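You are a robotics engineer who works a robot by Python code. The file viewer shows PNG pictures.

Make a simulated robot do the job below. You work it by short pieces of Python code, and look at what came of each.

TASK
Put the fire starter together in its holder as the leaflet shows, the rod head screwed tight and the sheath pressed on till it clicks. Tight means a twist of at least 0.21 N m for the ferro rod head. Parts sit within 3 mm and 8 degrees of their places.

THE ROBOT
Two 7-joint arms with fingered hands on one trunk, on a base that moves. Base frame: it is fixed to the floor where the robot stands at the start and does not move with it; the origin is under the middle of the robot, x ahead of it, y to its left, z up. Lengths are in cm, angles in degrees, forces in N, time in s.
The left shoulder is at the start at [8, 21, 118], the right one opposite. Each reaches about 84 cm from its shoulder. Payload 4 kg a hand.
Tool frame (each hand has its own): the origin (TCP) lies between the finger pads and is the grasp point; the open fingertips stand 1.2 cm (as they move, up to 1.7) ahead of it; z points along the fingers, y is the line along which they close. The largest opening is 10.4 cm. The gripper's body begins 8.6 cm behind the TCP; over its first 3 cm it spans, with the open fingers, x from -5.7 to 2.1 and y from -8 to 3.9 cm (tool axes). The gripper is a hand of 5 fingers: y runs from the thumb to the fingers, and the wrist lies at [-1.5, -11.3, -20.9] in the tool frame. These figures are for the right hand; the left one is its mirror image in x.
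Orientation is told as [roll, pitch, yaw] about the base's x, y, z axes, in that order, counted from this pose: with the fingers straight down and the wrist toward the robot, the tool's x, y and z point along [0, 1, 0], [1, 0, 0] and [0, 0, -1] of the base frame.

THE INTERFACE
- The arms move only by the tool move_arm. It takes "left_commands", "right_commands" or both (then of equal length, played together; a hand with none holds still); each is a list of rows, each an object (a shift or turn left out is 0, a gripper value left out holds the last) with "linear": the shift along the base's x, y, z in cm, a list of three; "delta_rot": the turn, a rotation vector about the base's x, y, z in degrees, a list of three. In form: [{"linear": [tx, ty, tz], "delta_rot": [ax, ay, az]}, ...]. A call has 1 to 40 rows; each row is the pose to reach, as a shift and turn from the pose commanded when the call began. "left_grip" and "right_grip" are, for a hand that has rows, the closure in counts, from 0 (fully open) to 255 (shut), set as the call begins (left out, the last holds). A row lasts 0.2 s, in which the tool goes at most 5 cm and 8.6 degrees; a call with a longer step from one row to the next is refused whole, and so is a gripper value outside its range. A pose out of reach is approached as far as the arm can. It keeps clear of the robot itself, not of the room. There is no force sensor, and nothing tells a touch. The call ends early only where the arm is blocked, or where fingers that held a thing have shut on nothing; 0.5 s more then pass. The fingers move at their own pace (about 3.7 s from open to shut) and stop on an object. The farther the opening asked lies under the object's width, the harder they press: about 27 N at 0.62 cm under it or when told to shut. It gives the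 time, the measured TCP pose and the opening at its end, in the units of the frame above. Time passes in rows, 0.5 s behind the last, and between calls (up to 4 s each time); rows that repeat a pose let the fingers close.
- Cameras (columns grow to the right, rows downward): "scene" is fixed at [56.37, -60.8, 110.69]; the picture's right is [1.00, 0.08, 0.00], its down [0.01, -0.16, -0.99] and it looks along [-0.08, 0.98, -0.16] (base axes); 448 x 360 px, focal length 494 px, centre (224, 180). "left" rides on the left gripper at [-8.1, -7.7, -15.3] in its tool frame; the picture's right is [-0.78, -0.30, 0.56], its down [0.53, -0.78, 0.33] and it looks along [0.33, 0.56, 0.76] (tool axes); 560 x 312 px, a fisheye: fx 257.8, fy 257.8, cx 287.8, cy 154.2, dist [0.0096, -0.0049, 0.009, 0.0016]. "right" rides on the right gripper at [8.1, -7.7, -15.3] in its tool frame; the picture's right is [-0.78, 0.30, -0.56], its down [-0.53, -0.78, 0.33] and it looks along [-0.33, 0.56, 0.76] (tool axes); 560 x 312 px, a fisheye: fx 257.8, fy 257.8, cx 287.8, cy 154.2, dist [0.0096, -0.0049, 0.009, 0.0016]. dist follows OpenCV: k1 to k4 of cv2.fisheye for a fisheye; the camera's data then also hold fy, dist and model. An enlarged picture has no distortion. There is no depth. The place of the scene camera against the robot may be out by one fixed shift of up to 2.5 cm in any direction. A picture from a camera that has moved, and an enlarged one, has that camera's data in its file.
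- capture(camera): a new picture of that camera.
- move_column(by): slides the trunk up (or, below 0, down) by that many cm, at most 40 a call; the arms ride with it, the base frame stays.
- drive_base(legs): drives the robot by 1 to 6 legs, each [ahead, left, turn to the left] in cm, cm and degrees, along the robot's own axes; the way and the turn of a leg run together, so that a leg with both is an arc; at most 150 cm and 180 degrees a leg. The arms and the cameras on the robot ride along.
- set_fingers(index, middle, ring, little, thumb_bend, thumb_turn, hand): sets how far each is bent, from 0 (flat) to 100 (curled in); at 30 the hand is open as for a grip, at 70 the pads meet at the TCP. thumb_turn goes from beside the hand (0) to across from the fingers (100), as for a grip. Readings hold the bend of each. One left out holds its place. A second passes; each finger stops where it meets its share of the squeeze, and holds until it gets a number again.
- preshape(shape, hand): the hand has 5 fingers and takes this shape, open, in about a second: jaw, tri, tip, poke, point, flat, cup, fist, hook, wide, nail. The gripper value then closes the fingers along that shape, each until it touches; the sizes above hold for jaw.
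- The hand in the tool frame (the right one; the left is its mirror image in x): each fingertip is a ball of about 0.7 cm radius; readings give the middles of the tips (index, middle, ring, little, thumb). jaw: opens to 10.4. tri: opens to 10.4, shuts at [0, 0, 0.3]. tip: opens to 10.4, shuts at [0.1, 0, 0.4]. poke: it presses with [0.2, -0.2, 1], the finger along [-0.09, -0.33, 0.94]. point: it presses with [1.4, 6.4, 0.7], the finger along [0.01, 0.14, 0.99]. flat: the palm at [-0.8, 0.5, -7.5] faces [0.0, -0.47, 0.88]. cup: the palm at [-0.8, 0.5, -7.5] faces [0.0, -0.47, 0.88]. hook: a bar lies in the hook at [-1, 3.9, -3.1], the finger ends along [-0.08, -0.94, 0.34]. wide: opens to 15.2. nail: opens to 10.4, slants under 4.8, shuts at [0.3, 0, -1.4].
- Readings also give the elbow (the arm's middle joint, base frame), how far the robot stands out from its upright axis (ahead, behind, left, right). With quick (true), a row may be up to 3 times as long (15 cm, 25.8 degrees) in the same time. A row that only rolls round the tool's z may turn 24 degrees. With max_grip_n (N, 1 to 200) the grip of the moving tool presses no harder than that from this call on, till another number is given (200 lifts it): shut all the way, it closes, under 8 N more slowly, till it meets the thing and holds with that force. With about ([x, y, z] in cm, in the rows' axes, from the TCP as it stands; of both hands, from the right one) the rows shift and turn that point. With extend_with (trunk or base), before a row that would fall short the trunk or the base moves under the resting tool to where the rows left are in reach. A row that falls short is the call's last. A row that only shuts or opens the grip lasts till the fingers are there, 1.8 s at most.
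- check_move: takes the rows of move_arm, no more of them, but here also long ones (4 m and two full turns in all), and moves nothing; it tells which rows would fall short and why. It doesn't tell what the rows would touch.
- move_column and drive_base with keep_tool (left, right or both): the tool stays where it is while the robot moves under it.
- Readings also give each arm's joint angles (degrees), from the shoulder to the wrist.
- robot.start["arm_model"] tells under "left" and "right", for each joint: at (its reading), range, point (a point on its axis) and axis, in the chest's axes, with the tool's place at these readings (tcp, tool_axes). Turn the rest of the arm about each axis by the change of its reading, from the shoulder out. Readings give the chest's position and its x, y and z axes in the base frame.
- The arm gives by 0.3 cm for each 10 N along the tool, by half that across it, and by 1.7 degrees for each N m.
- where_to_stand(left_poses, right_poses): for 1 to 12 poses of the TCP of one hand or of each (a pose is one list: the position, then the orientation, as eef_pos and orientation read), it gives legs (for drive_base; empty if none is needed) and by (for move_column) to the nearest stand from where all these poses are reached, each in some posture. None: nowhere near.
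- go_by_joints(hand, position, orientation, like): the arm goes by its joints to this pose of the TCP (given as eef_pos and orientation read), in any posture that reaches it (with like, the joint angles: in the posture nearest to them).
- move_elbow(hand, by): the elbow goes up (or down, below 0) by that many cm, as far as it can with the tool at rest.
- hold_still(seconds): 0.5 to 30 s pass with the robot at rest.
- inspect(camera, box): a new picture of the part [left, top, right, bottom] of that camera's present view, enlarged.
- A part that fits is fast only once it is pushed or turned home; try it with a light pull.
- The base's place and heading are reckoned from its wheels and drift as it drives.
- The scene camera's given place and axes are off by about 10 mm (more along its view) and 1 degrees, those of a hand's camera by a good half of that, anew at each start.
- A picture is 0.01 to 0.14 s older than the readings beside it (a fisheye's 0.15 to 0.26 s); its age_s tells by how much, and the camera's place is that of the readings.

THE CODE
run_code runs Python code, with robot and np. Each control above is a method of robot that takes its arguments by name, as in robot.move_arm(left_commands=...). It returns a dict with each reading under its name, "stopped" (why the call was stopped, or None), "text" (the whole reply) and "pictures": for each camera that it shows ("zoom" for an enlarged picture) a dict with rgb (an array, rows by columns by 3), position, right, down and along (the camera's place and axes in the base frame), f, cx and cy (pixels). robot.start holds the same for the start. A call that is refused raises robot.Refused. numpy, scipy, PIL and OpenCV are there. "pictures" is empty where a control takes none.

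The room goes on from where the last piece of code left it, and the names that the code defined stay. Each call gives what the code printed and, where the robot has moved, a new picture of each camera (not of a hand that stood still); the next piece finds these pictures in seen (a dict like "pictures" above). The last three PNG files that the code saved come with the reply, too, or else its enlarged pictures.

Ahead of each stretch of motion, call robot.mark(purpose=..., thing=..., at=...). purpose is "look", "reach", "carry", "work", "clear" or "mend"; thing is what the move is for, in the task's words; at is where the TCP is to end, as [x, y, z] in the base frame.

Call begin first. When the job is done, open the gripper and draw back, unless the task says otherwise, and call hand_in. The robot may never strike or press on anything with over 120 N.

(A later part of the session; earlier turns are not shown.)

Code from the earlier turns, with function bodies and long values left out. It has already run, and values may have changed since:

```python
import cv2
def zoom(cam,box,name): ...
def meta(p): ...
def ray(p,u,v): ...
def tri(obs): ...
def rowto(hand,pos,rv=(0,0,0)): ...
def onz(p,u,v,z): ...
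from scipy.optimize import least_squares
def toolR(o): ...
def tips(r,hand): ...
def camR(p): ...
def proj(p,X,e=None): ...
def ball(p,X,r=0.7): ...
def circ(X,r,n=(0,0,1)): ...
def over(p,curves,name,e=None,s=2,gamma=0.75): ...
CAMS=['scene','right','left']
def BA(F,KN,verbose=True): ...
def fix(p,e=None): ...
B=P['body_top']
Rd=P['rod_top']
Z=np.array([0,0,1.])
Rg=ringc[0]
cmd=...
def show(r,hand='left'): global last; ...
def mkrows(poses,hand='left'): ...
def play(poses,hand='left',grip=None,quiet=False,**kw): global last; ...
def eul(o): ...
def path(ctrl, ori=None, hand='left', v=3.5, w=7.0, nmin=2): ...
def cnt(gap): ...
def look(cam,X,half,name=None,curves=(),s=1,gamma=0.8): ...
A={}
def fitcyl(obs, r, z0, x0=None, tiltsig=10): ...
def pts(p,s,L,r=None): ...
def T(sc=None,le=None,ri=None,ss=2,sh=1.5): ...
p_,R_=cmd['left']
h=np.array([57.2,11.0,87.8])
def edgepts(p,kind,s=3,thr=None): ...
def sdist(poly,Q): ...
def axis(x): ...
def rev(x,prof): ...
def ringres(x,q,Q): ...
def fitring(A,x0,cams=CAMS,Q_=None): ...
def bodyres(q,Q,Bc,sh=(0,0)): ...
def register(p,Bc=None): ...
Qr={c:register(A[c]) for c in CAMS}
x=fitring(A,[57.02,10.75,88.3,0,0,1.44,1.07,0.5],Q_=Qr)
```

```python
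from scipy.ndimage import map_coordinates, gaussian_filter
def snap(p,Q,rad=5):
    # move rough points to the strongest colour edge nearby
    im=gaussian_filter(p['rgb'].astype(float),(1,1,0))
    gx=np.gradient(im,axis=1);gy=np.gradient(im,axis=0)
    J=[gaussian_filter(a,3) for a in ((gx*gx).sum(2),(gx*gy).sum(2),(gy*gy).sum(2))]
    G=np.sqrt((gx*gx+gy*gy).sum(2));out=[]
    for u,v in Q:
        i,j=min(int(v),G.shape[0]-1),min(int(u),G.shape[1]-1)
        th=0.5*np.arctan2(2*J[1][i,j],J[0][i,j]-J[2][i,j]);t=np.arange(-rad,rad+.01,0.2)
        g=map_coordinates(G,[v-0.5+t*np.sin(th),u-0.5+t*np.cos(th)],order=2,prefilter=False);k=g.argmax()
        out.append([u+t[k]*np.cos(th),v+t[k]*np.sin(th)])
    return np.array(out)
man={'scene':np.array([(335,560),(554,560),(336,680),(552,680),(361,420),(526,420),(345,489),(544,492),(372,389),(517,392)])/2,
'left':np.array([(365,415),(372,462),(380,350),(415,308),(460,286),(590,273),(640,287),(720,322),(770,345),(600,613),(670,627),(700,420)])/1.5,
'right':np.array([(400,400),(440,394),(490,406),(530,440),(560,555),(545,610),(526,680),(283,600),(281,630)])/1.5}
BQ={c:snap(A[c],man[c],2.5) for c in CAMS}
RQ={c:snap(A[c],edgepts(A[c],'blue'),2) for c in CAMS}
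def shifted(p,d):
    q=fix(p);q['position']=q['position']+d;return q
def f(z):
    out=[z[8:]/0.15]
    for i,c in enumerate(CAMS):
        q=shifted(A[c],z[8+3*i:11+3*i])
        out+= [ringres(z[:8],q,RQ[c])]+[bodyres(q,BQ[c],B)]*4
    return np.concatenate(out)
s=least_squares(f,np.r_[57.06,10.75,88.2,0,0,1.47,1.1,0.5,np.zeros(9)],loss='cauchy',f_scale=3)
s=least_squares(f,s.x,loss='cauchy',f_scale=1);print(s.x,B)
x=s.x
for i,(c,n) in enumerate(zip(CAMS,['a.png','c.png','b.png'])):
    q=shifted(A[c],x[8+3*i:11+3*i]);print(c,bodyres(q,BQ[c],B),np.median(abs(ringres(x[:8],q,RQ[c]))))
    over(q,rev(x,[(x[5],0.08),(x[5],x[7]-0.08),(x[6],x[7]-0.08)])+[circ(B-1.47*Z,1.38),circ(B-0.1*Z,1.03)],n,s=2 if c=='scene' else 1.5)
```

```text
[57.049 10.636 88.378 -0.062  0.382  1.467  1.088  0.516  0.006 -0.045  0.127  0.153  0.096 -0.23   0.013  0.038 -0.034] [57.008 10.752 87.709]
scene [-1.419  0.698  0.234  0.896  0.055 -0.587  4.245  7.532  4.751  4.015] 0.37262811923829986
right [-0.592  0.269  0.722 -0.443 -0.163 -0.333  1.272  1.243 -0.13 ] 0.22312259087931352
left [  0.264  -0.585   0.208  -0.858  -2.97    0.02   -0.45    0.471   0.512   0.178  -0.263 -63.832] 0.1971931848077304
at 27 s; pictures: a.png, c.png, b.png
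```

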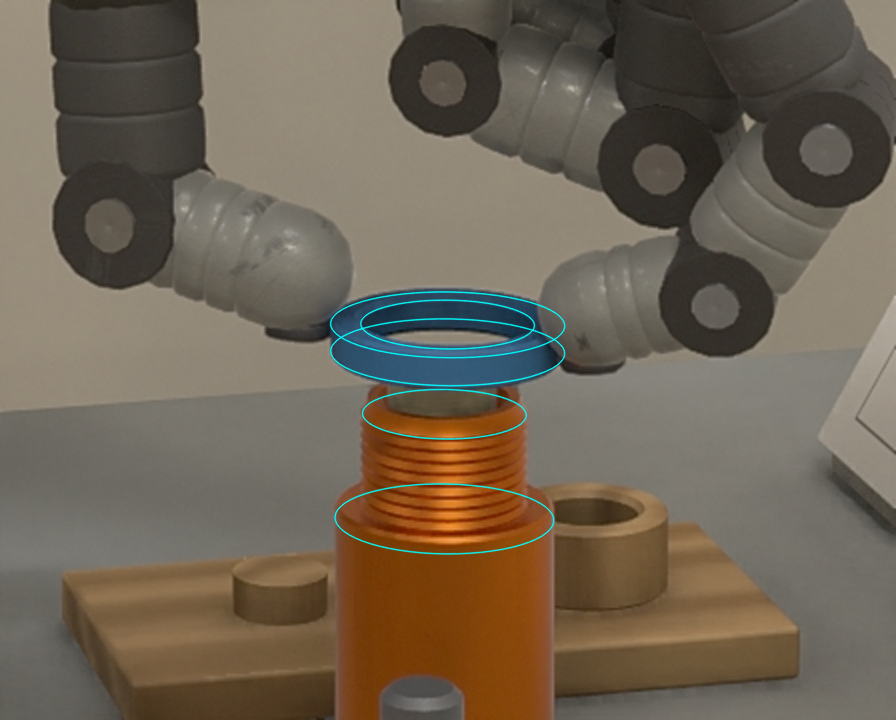

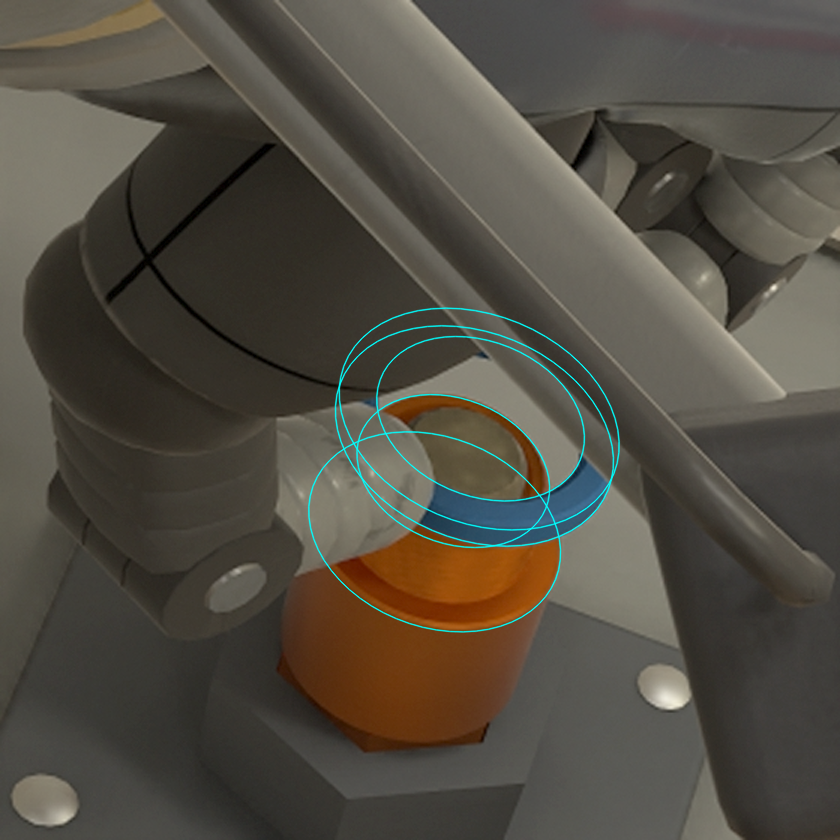

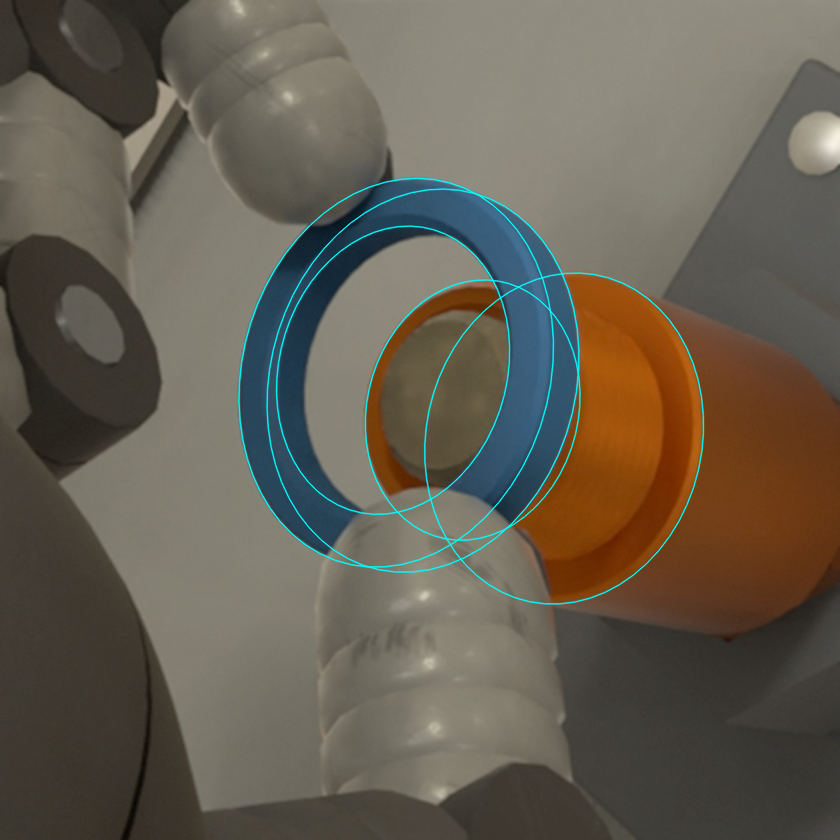

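```python
def f2(z):
    z=z.copy();pen=z[8:11]*1;z[8:11]=[0,0,-0.02];return np.r_[f(z),pen]
s=least_squares(f2,np.r_[57.06,10.75,88.2,0,0,1.47,1.1,0.5,np.zeros(9)],loss='soft_l1',f_scale=1)
s=least_squares(f2,s.x,loss='cauchy',f_scale=1);print(s.x,B,s.cost)
```

```text
[57.133 10.69  88.234 -0.089  0.458  1.482  1.101  0.522  0.    -0.     0.     0.192  0.12  -0.305  0.005  0.031 -0.028] [57.008 10.752 87.709] 233.2933609115559
at 27 s; pictures: none, as the robot has not moved
```

```python
Aold=dict(A)
for c,n,hh in [('scene','a.png',37),('left','b.png',45),('right','c.png',25)]:
    A[c]=look(c,B+0.5*Z,hh);print(c,A[c]['cx']-Aold[c]['cx'],A[c]['cy']-Aold[c]['cy'],A[c]['position']-Aold[c]['position'],A[c]['age_s'],np.abs(A[c]['rgb'].astype(float)-Aold[c]['rgb']).mean())
BQ={c:snap(A[c],man[c]+[A[c]['cx']-Aold[c]['cx'],A[c]['cy']-Aold[c]['cy']],5) for c in CAMS}
RQ={c:snap(A[c],edgepts(A[c],'blue'),2) for c in CAMS}
s=least_squares(f2,np.r_[57.06,10.75,88.2,0,0,1.47,1.1,0.5,np.zeros(9)],loss='soft_l1',f_scale=1)
s=least_squares(f2,s.x,loss='cauchy',f_scale=1);print(s.x,B,s.cost)
x=s.x
for i,(c,n) in enumerate(zip(CAMS,['a.png','c.png','b.png'])):
    q=shifted(A[c],x[8+3*i:11+3*i]);print(c,bodyres(q,BQ[c],B),np.median(abs(ringres(x[:8],q,RQ[c]))))
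    over(q,rev(x,[(x[5],0.08),(x[5],x[7]-0.08),(x[6],x[7]-0.08)])+[circ(B-1.47*Z,1.38),circ(B-0.1*Z,1.03)],n,s=2 if c=='scene' else 1.5)
```

```text
scene 0.0 0.0 [0. 0. 0.] 0.085 0.7986958498677249
left 0.0 0.0 [0. 0. 0.] 0.237 1.069764030612245
right 0.0 0.0 [0. 0. 0.] 0.225 2.149095450680272
[57.132 10.682 88.237 -0.107  0.508  1.487  1.105  0.522  0.     0.     0.     0.071  0.074 -0.118 -0.027  0.002  0.025] [57.008 10.752 87.709] 248.0088606273964
scene [-1.341  0.354  0.508  0.553  0.139 -0.723  1.044  4.185  1.309  0.639] 0.9888044671116916
right [-0.442  0.209  0.312 -0.911 -0.257 -4.791 -1.255  7.537  0.955] 0.316769330093166
left [ -0.257  -1.396  -0.247  -0.773  -2.422   0.745  -0.217   1.638   1.687   0.034  -0.207 -62.743] 0.20713751894052734
at 27 s; pictures: a.png, c.png, b.png
```

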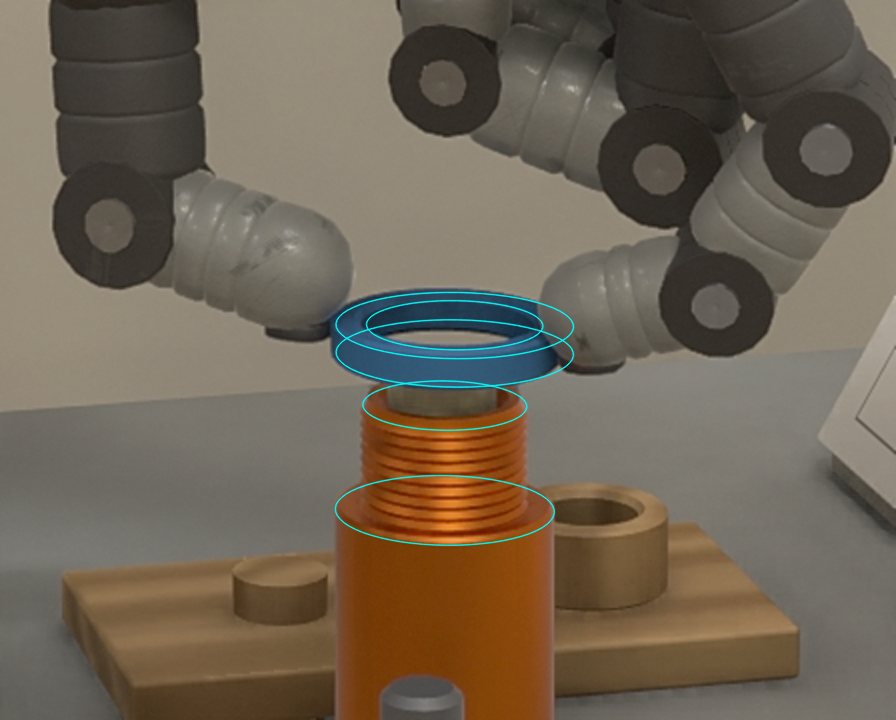

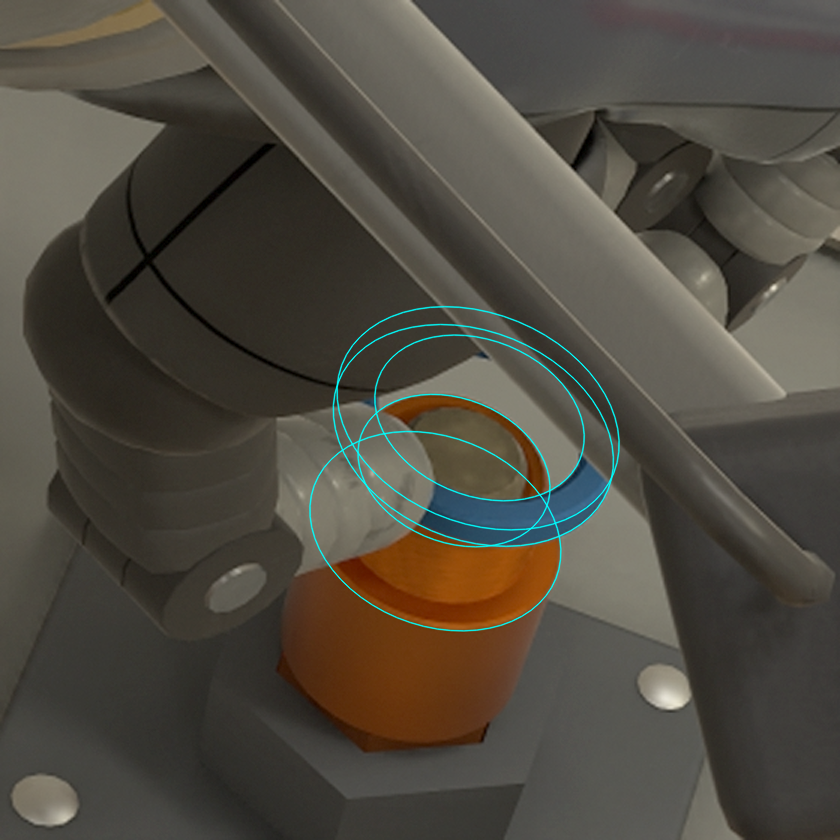

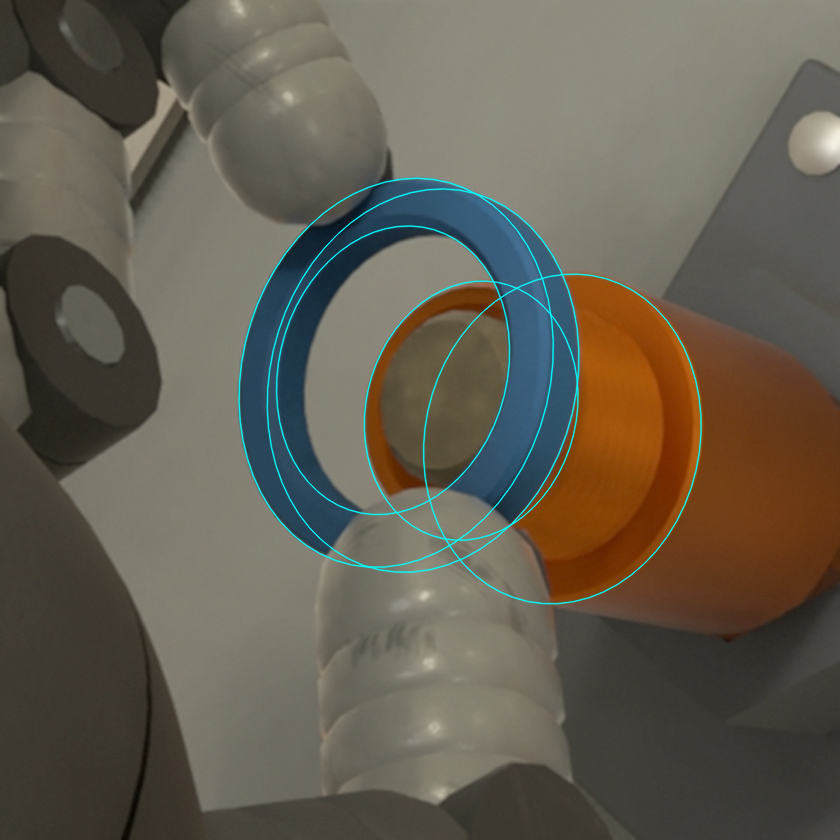

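```python
r=play(path([[57.11,11.09,87.7],[57.11,11.09,87.25]],v=0.4))
def trio(X,curves=(),hs=(37,45,25),gamma=0.75):
    for c,n,hh in zip(['scene','left','right'],['a.png','b.png','c.png'],hs):
        if hh:
            A[c]=look(c,X,hh)
            over(fix(A[c]),curves,n,s=2 if c=='scene' else 1.5,gamma=gamma)
trio(B+0.5*Z,[circ(B-1.47*Z,1.38),circ(B+0.4*Z,1.48)])
```

```text
t 28.1 stopped None | pos [56.88, 10.98, 87.2] ori [-0.1, 0.2, -14.9] gap 2.29
 cmd [57.11 11.09 87.25] [  0.   0. -15.] joints [31.0, 46.8, -61.4, 89.6, 28.7, -75.9, 22.6] chest [0.42, 0.13, 117.94]
 tips [[-0.24, 1.83, -1.38], [0.86, -0.17, -5.64], [2.5, -0.6, -6.43], [3.73, -0.6, -6.86], [-0.21, -1.98, -1.53]] bend [71.0, 100.0, 100.0, 100.0, 50.0, 100.0]
at 28 s; pictures: scene, left, a.png, b.png, c.png
```

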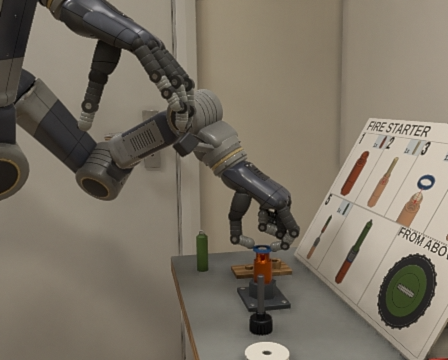

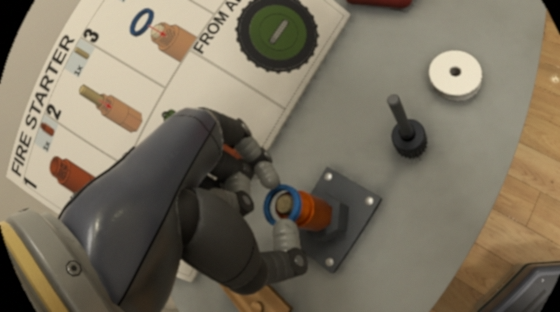

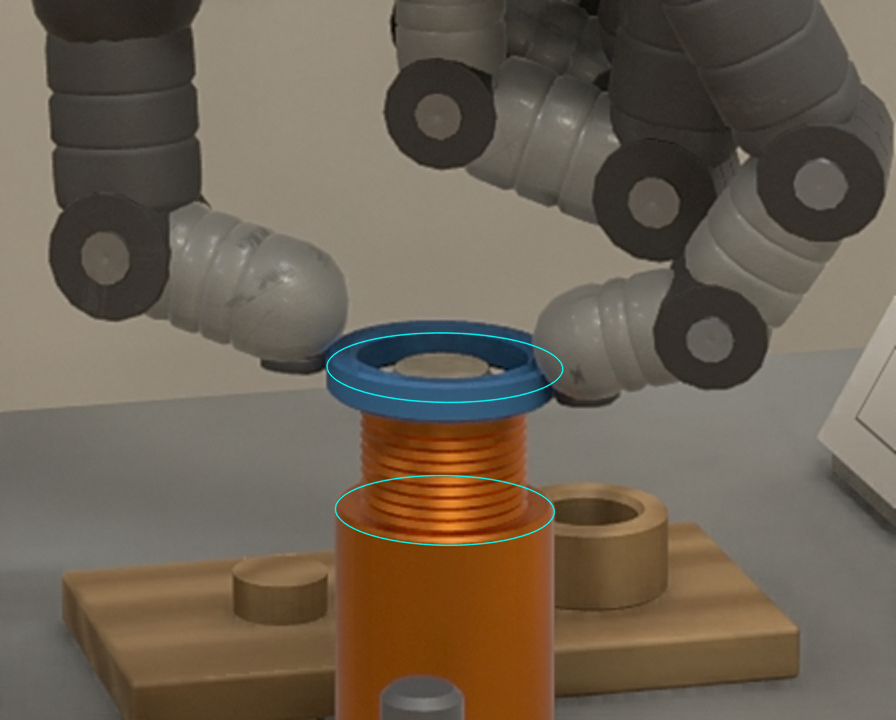

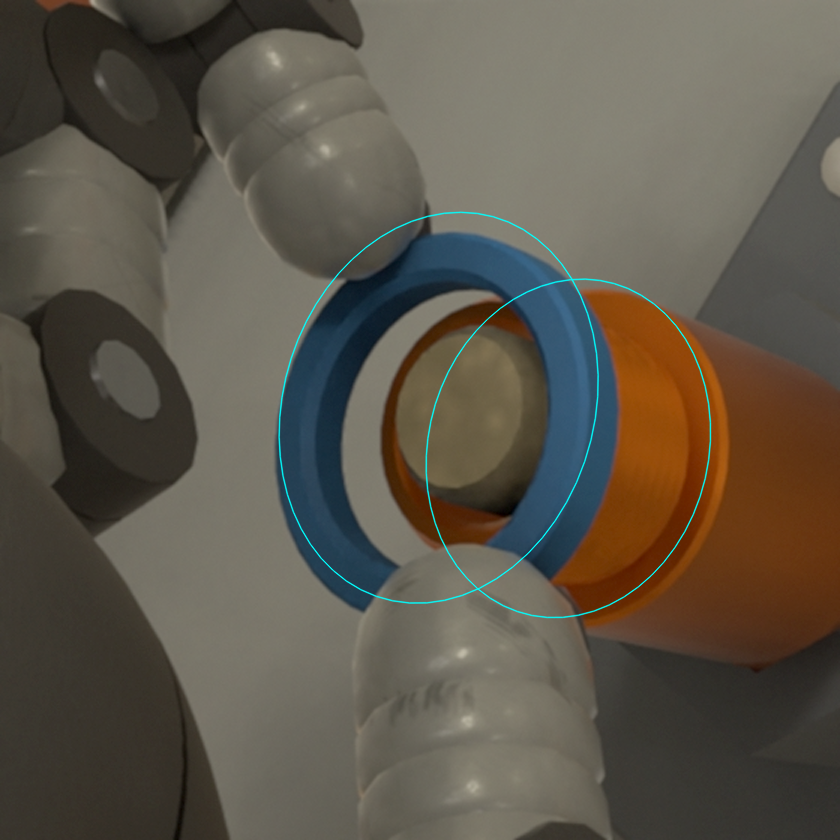

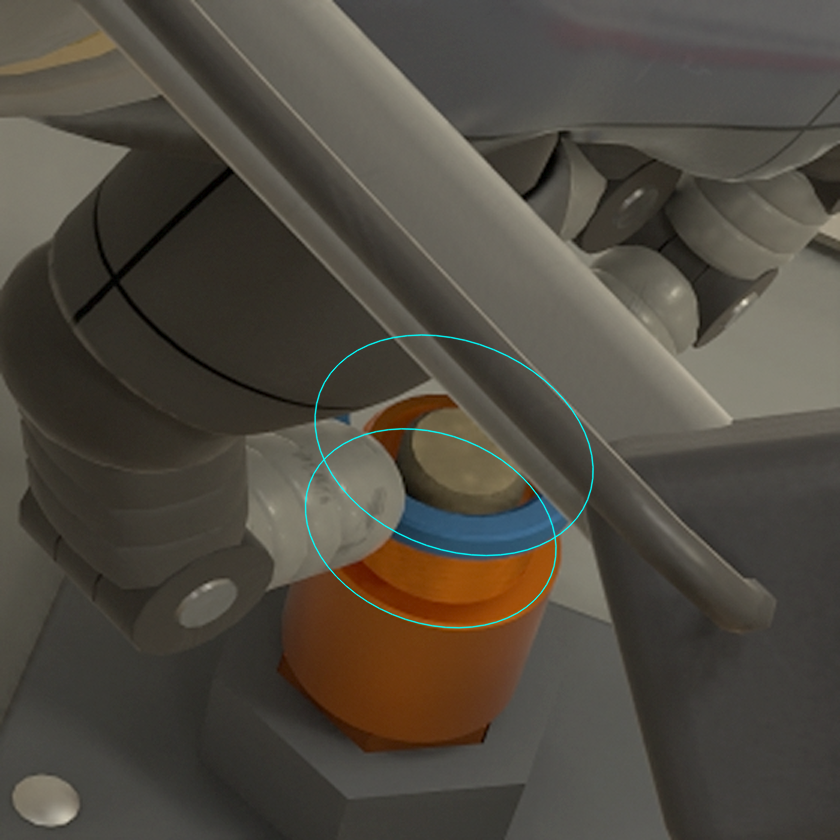

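```python
man={'scene':man['scene'],
'left':np.array([(382,440),(388,485),(397,375),(430,330),(470,306),(610,290),(660,303),(740,336),(790,360),(630,636),(700,653),(415,527)])/1.5,
'right':np.array([(385,408),(420,395),(445,394),(367,428),(560,555),(545,610),(528,672),(283,600),(285,590)])/1.5}
BQ={c:snap(A[c],man[c],3) for c in CAMS}
RQ={c:snap(A[c],edgepts(A[c],'blue'),2) for c in CAMS}
s=least_squares(f2,np.r_[57.0,10.8,87.8,0,0,1.47,1.1,0.5,np.zeros(9)],loss='soft_l1',f_scale=1)
s=least_squares(f2,s.x,loss='cauchy',f_scale=1);print(s.x,B,s.cost)
x=s.x
for i,(c,n) in enumerate(zip(CAMS,['a.png','c.png','b.png'])):
    q=shifted(A[c],x[8+3*i:11+3*i]);print(c,bodyres(q,BQ[c],B),np.median(abs(ringres(x[:8],q,RQ[c]))))
```

```text
[57.042 10.914 87.753 -0.056  0.086  1.485  1.101  0.513 -0.    -0.    -0.    -0.022  0.067  0.007  0.079  0.008  0.169] [57.008 10.752 87.709] 265.3719212074019
scene [-1.536  0.354  0.508  0.553  0.341 -2.876  1.044  4.255  2.51   1.342] 1.0627236016653683
right [-0.71   0.008  0.229  1.602 -0.548 -0.203 -0.3    2.345  5.876] 0.5067929936441828
left [-0.182 -1.047 -0.073 -1.051 -2.685  0.253 -0.379  0.859  0.447 -0.551  1.03  -2.172] 0.2896443408685059
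at 28 s; pictures: none, as the robot has not moved
```

```python
R_=cmd['left'][1]
r=play([(np.array([57.10,10.98,87.2]),R_),(np.array([57.10,10.97,87.05]),R_),(np.array([57.10,10.97,86.85]),R_)])
trio(B+0.5*Z,[])
```

```text
t 29.2 stopped None | pos [56.97, 10.86, 86.79] ori [-0.1, 0.2, -14.9] gap 2.29
 cmd [57.1  10.97 86.85] [  0.   0. -15.] joints [30.9, 46.3, -61.6, 89.2, 28.3, -75.3, 22.6] chest [0.41, 0.14, 117.94]
 tips [[-0.24, 1.83, -1.38], [0.86, -0.17, -5.64], [2.5, -0.6, -6.43], [3.73, -0.6, -6.86], [-0.21, -1.98, -1.53]] bend [71.0, 100.0, 100.0, 100.0, 50.0, 100.0]
at 29 s; pictures: scene, left, a.png, b.png, c.png
```

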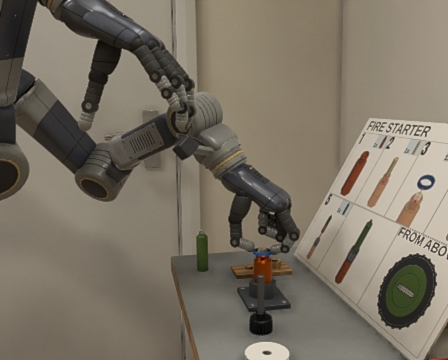

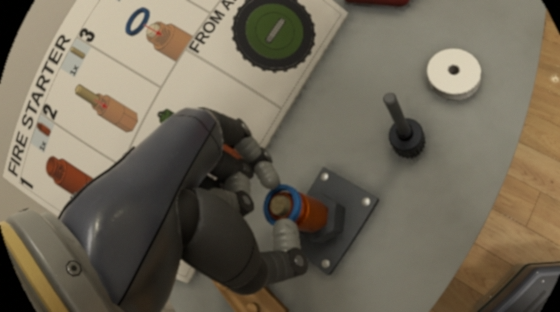

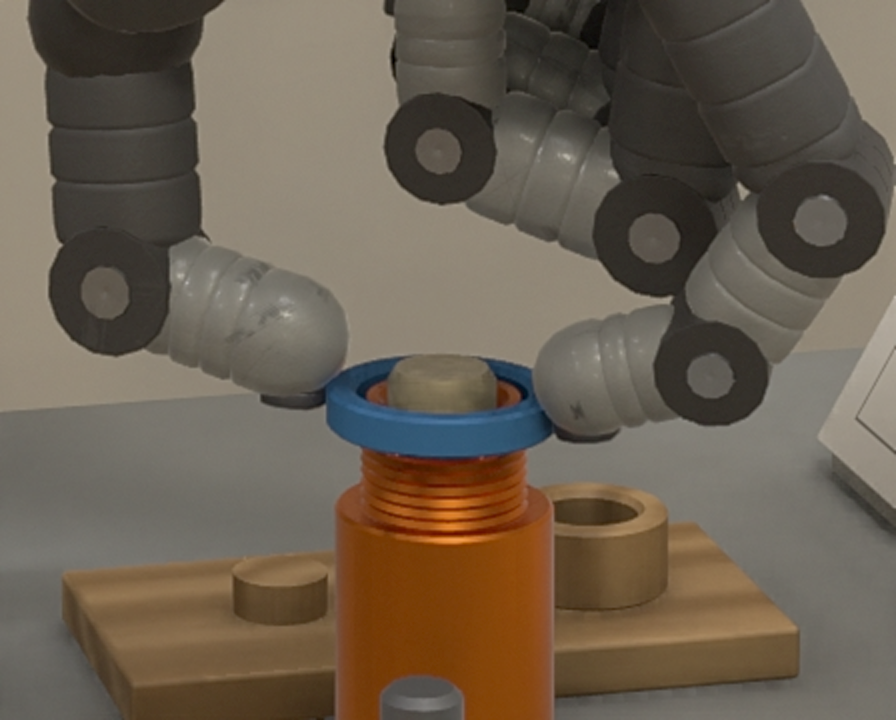

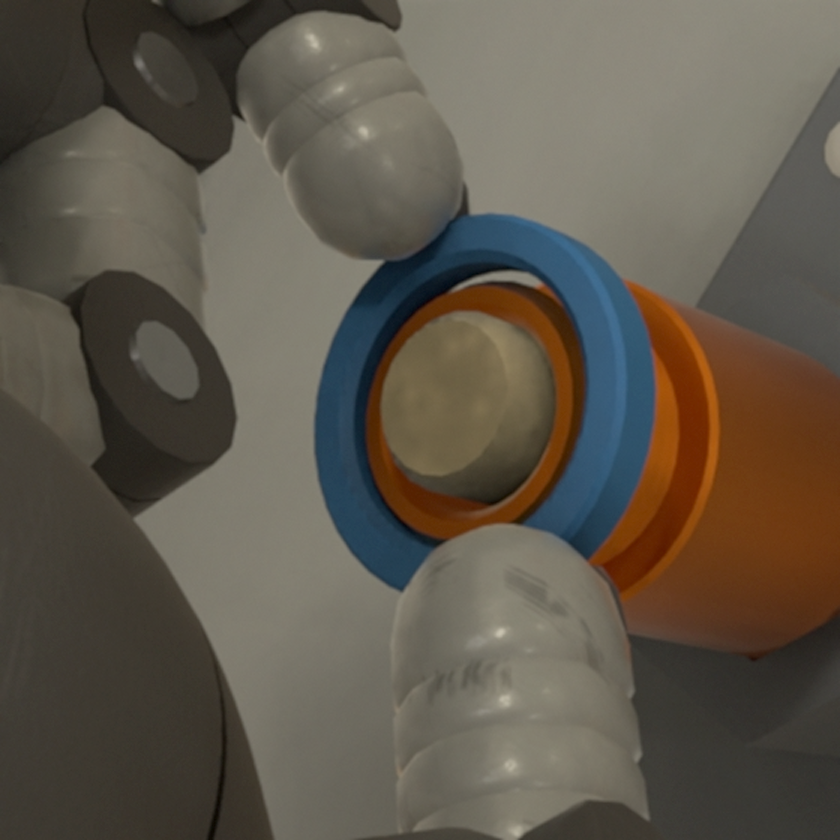

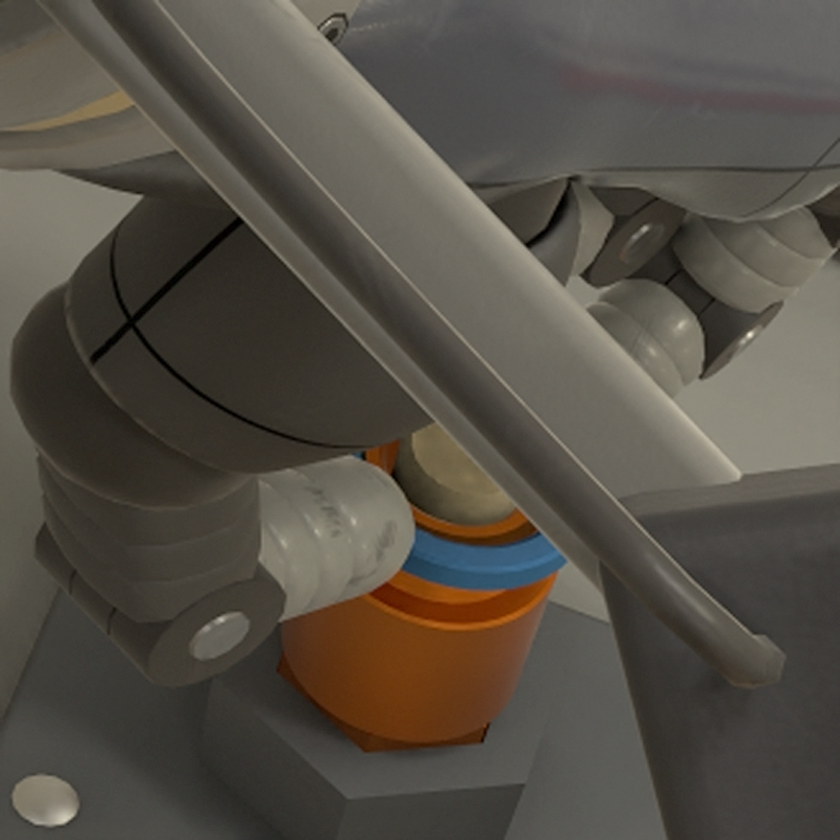

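```python
r=play(path([[57.10,11.0,85.87]],v=0.4))
trio(B-0.5*Z,[],hs=(37,45,0))
```

```text
t 30.2 stopped None | pos [57.05, 10.95, 85.95] ori [0.0, 0.1, -14.9] gap 2.29
 cmd [57.1  11.   85.87] [  0.   0. -15.] joints [31.1, 45.2, -62.1, 88.5, 27.5, -73.9, 22.2] chest [0.41, 0.14, 117.94]
 tips [[-0.24, 1.83, -1.38], [0.86, -0.17, -5.64], [2.41, -0.53, -6.39], [3.73, -0.6, -6.86], [-0.21, -1.98, -1.53]] bend [72.0, 100.0, 100.0, 100.0, 50.0, 100.0]
at 30 s; pictures: scene, left, a.png, b.png
```

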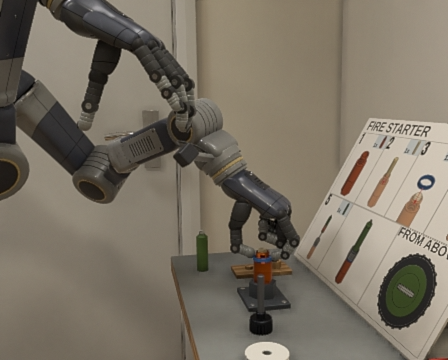

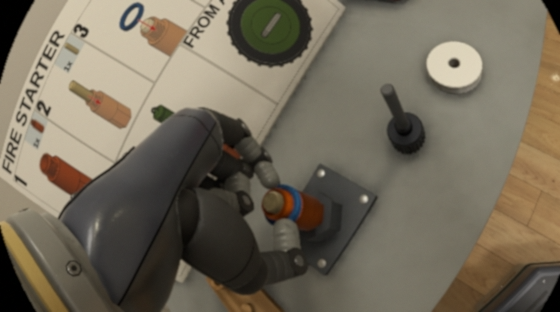

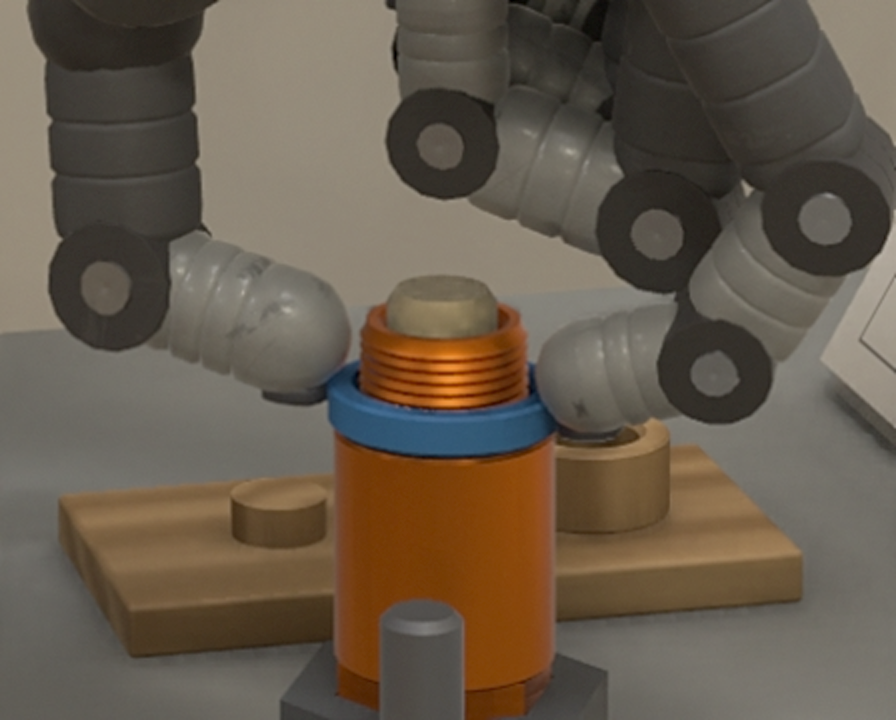

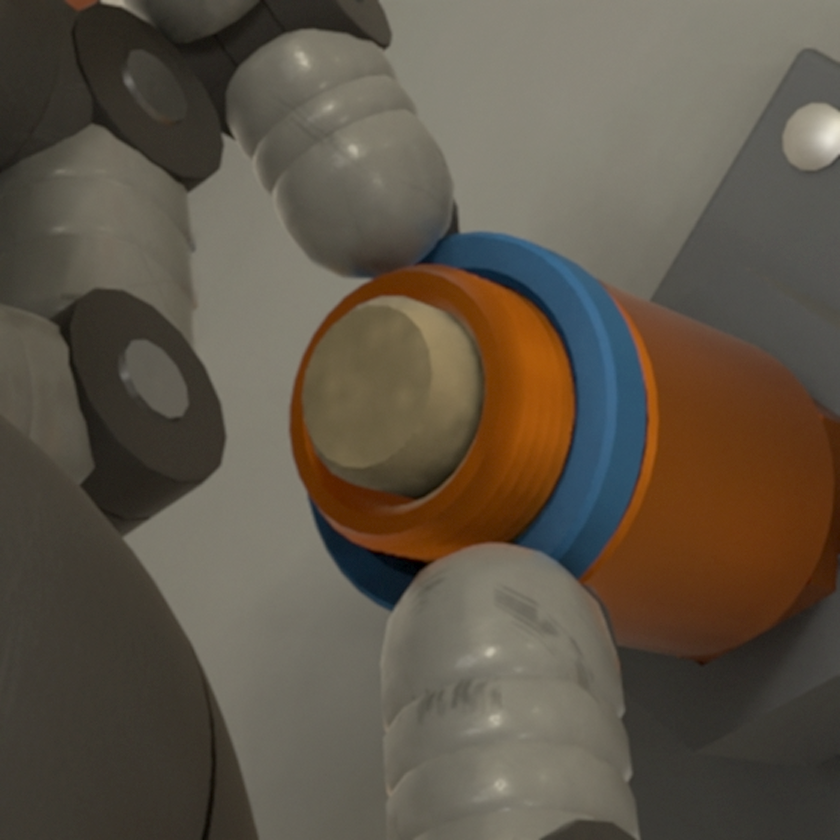

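```python
robot.mark(purpose='clear',thing='seal ring',at=[57.1,11.0,85.9])
r=play([tuple(cmd['left'])],grip=cnt(3.5))
Hd=np.array([56.86,0.67,79.95])
robot.mark(purpose='reach',thing='ferro rod head',at=[56.85,0.7,81.4])
r=play(path([[57.1,11.0,91],[57.1,11.0,93],[56.9,0.8,94],[56.9,0.8,90.5]],v=3.0))
r=robot.preshape(shape='tri',hand='left');show(r)
A['scene']=look('scene',B-0.5*Z,37,'a.png',s=2)
A['left']=look('left',Hd+4*Z,50);over(fix(A['left']),[circ(Rd,0.4),circ(Hd+1.6*Z,1.45)],'b.png',s=1.5,gamma=0.6)
```

```text
t 31.5 stopped None | pos [57.04, 10.94, 85.96] ori [-0.1, 0.1, -14.9] gap 3.47
 cmd [57.1  11.   85.87] [  0.   0. -15.] joints [31.1, 45.2, -62.1, 88.5, 27.5, -73.9, 22.2] chest [0.41, 0.14, 117.94]
 tips [[-0.19, 2.49, -1.37], [0.88, -0.36, -4.81], [2.59, -0.72, -5.55], [3.7, -0.79, -6.24], [-0.28, -2.59, -1.55]] bend [67.0, 93.0, 96.0, 97.0, 47.0, 100.0]
t 33.8 stopped None | pos [56.83, 0.45, 90.45] ori [0.0, 0.1, -14.9] gap 3.51
 cmd [56.9  0.8 90.5] [  0.   0. -15.] joints [12.5, 54.2, -59.2, 84.3, 25.8, -81.1, 36.3] chest [0.43, 0.1, 117.98]
 tips [[-0.19, 2.49, -1.37], [0.89, -0.42, -4.71], [2.45, -0.7, -5.46], [3.68, -0.85, -6.23], [-0.28, -2.59, -1.55]] bend [67.0, 93.0, 95.0, 96.0, 47.0, 100.0]
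t 34.7 stopped None | pos [56.82, 0.46, 90.45] ori [-0.1, 0.1, -14.9] gap 9.43
 cmd [56.9  0.8 90.5] [  0.   0. -15.] joints [12.5, 54.2, -59.2, 84.3, 25.8, -81.1, 36.2] chest [0.43, 0.1, 117.98]
 tips [[-0.79, 5.74, 0.26], [0.85, 5.33, 0.46], [2.45, -0.7, -5.46], [3.68, -0.85, -6.23], [-0.09, -5.89, 0.2]] bend [33.0, 34.0, 95.0, 96.0, 33.0, 97.0]
at 35 s; pictures: scene, left, a.png, b.png
```

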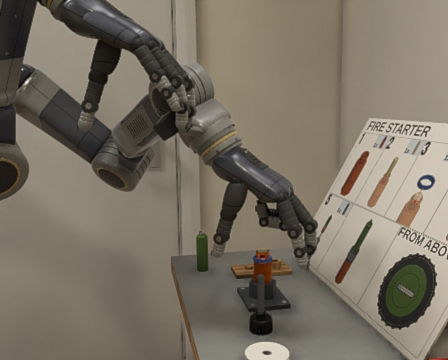

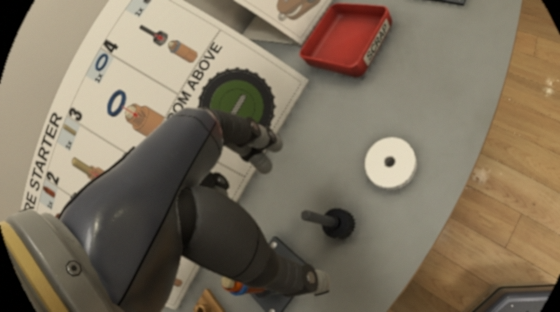

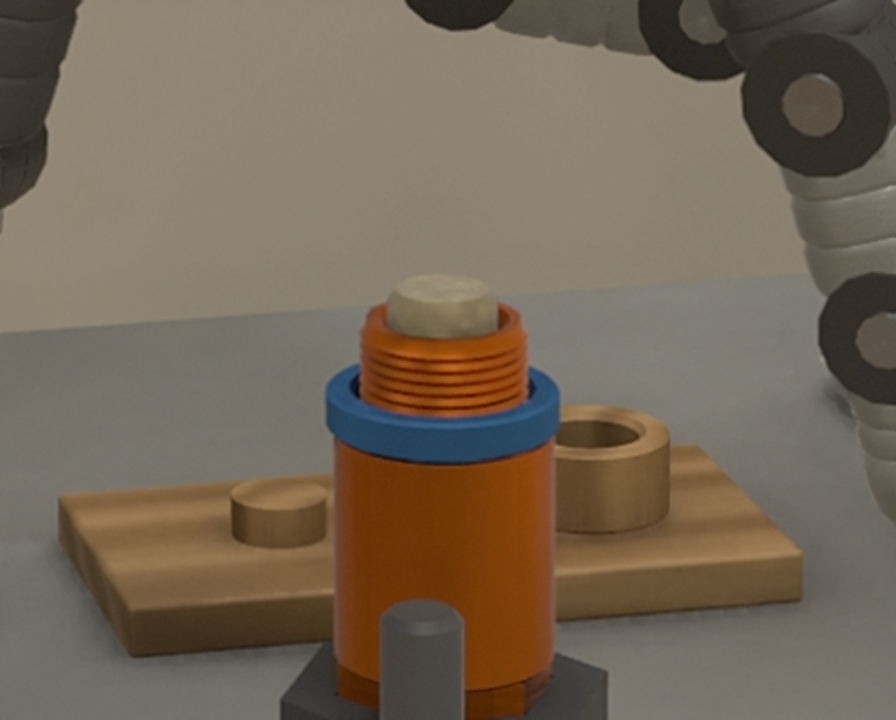

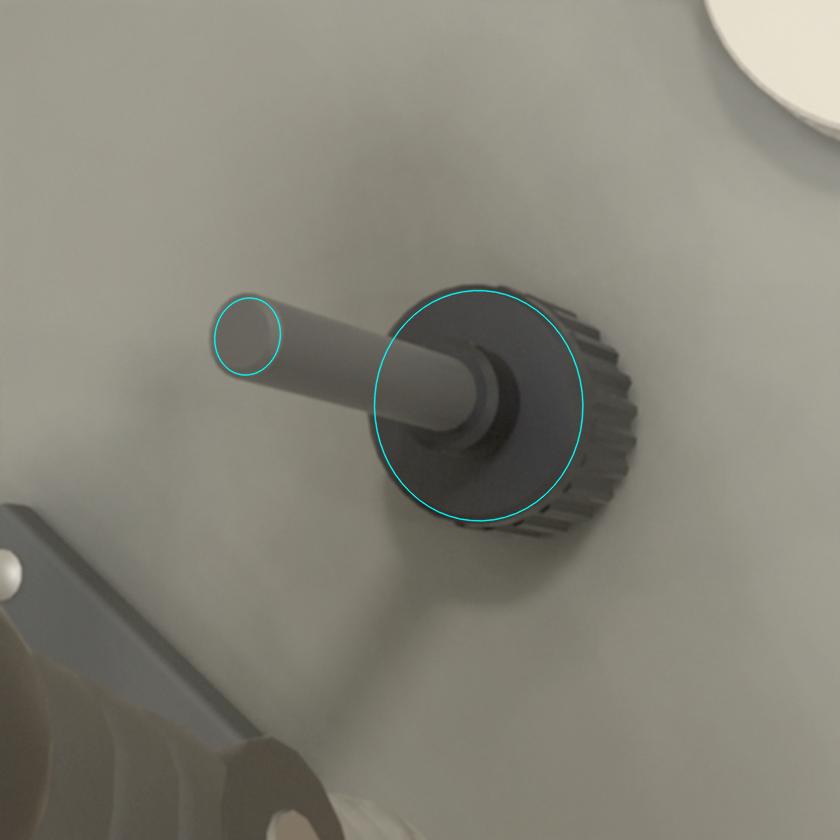

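```python
robot.mark(purpose='reach',thing='ferro rod head',at=[56.8,0.7,81.4])
r=play(path([[56.9,0.95,86],[56.9,0.95,81.42]],v=1.6),grip=cnt(4.4))
tl=tips(r,'left');print(tl[[0,1,4]])
trio(Hd+3.5*Z,[circ(Rd,0.4),circ(Hd+1.6*Z,1.45)],hs=(60,70,0))
```

```text
t 37.0 stopped None | pos [56.78, 0.66, 81.43] ori [0.0, 0.2, -14.9] gap 4.4
 cmd [56.9   0.95 81.42] [  0.   0. -15.] joints [14.4, 45.4, -64.2, 78.2, 19.3, -68.6, 36.3] chest [0.42, 0.1, 117.9]
 tips [[-0.87, 2.91, 0.41], [0.88, 2.86, 0.38], [2.45, -0.7, -5.46], [3.7, -0.88, -6.25], [-0.12, -2.97, 0.28]] bend [53.0, 53.0, 95.0, 96.0, 53.0, 100.0]
[[59.367 -0.929 81.01 ]
 [59.769  0.775 81.04 ]
 [53.878  1.308 81.16 ]]
at 37 s; pictures: scene, left, a.png, b.png
```

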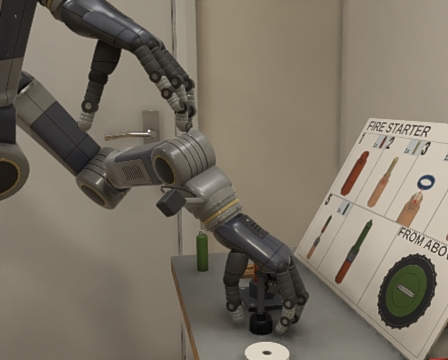

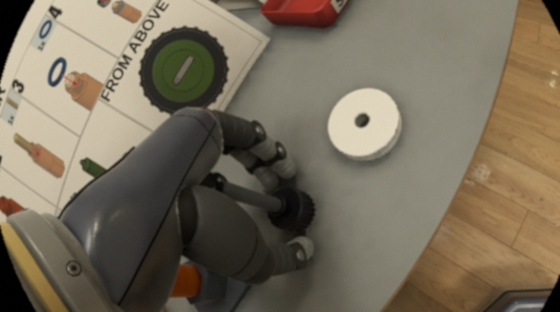

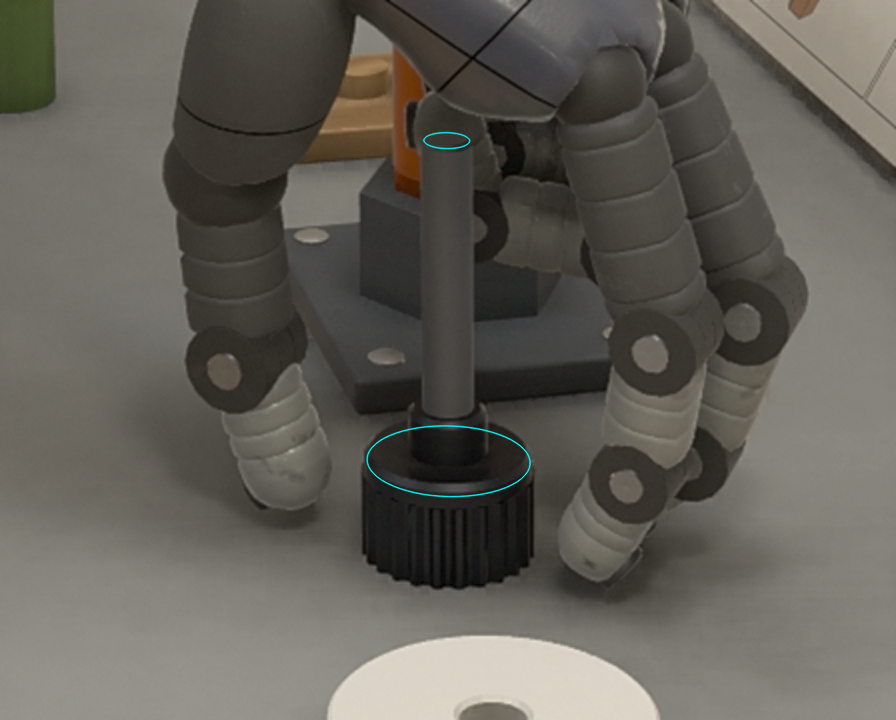

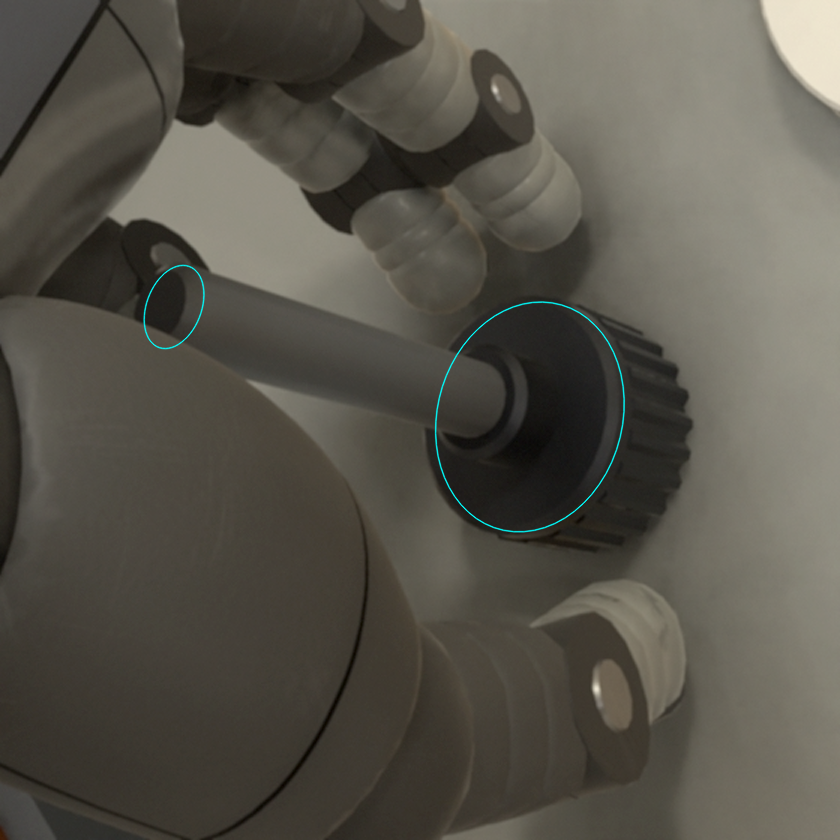

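```python
r=play([tuple(cmd['left'])],grip=255,max_grip_n=12)
tl=tips(r,'left');print(tl[[0,1,4]])
trio(Hd+3.5*Z,[circ(Rd,0.4),circ(Hd+1.6*Z,1.45)],hs=(60,70,0))
for yaw in (20,35,50):
    ps=path([[56.9,0.95,90],[56.9,0.95,92],[57.05,11,93],[57.05,11,90.1]],ori=[0,0,yaw])
    ps+=[(np.array([57.05,11,88.6]),eul([0,0,a])) for a in range(yaw,-141,-20)]
    print(yaw,robot.check_move(left_commands=mkrows(ps))['text'])
```

```text
t 38.7 stopped None | pos [56.79, 0.67, 81.44] ori [-0.1, 0.1, -14.9] gap 2.23
 cmd [56.9   0.95 81.42] [  0.   0. -15.] joints [14.4, 45.4, -64.2, 78.2, 19.3, -68.6, 36.3] chest [0.42, 0.1, 117.9]
 tips [[-0.95, 1.85, 0.46], [0.9, 1.85, 0.4], [2.54, -0.69, -6.17], [3.63, -0.85, -6.59], [-0.09, -1.99, 0.28]] bend [61.0, 62.0, 99.0, 100.0, 61.0, 100.0]
[[58.333 -0.724 80.978]
 [58.808  1.064 81.035]
 [54.843  1.094 81.164]]
20 every row is in reach
left fingertips at the last pose, as now bent (base frame): [[55.0, 10.4, 88.2], [56.1, 9.0, 88.2], [59.1, 9.4, 94.7], [59.9, 8.6, 95.2], [58.5, 12.1, 88.3]]
35 every row is in reach
left fingertips at the last pose, as now bent (base frame): [[55.2, 9.9, 88.2], [56.6, 8.8, 88.2], [59.4, 10.0, 94.7], [60.3, 9.4, 95.2], [58.1, 12.5, 88.3]]
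50 every row is in reach
left fingertips at the last pose, as now bent (base frame): [[55.1, 10.0, 88.2], [56.5, 8.9, 88.2], [59.3, 9.8, 94.7], [60.2, 9.1, 95.2], [58.2, 12.4, 88.3]]
at 39 s; pictures: scene, left, a.png, b.png
```

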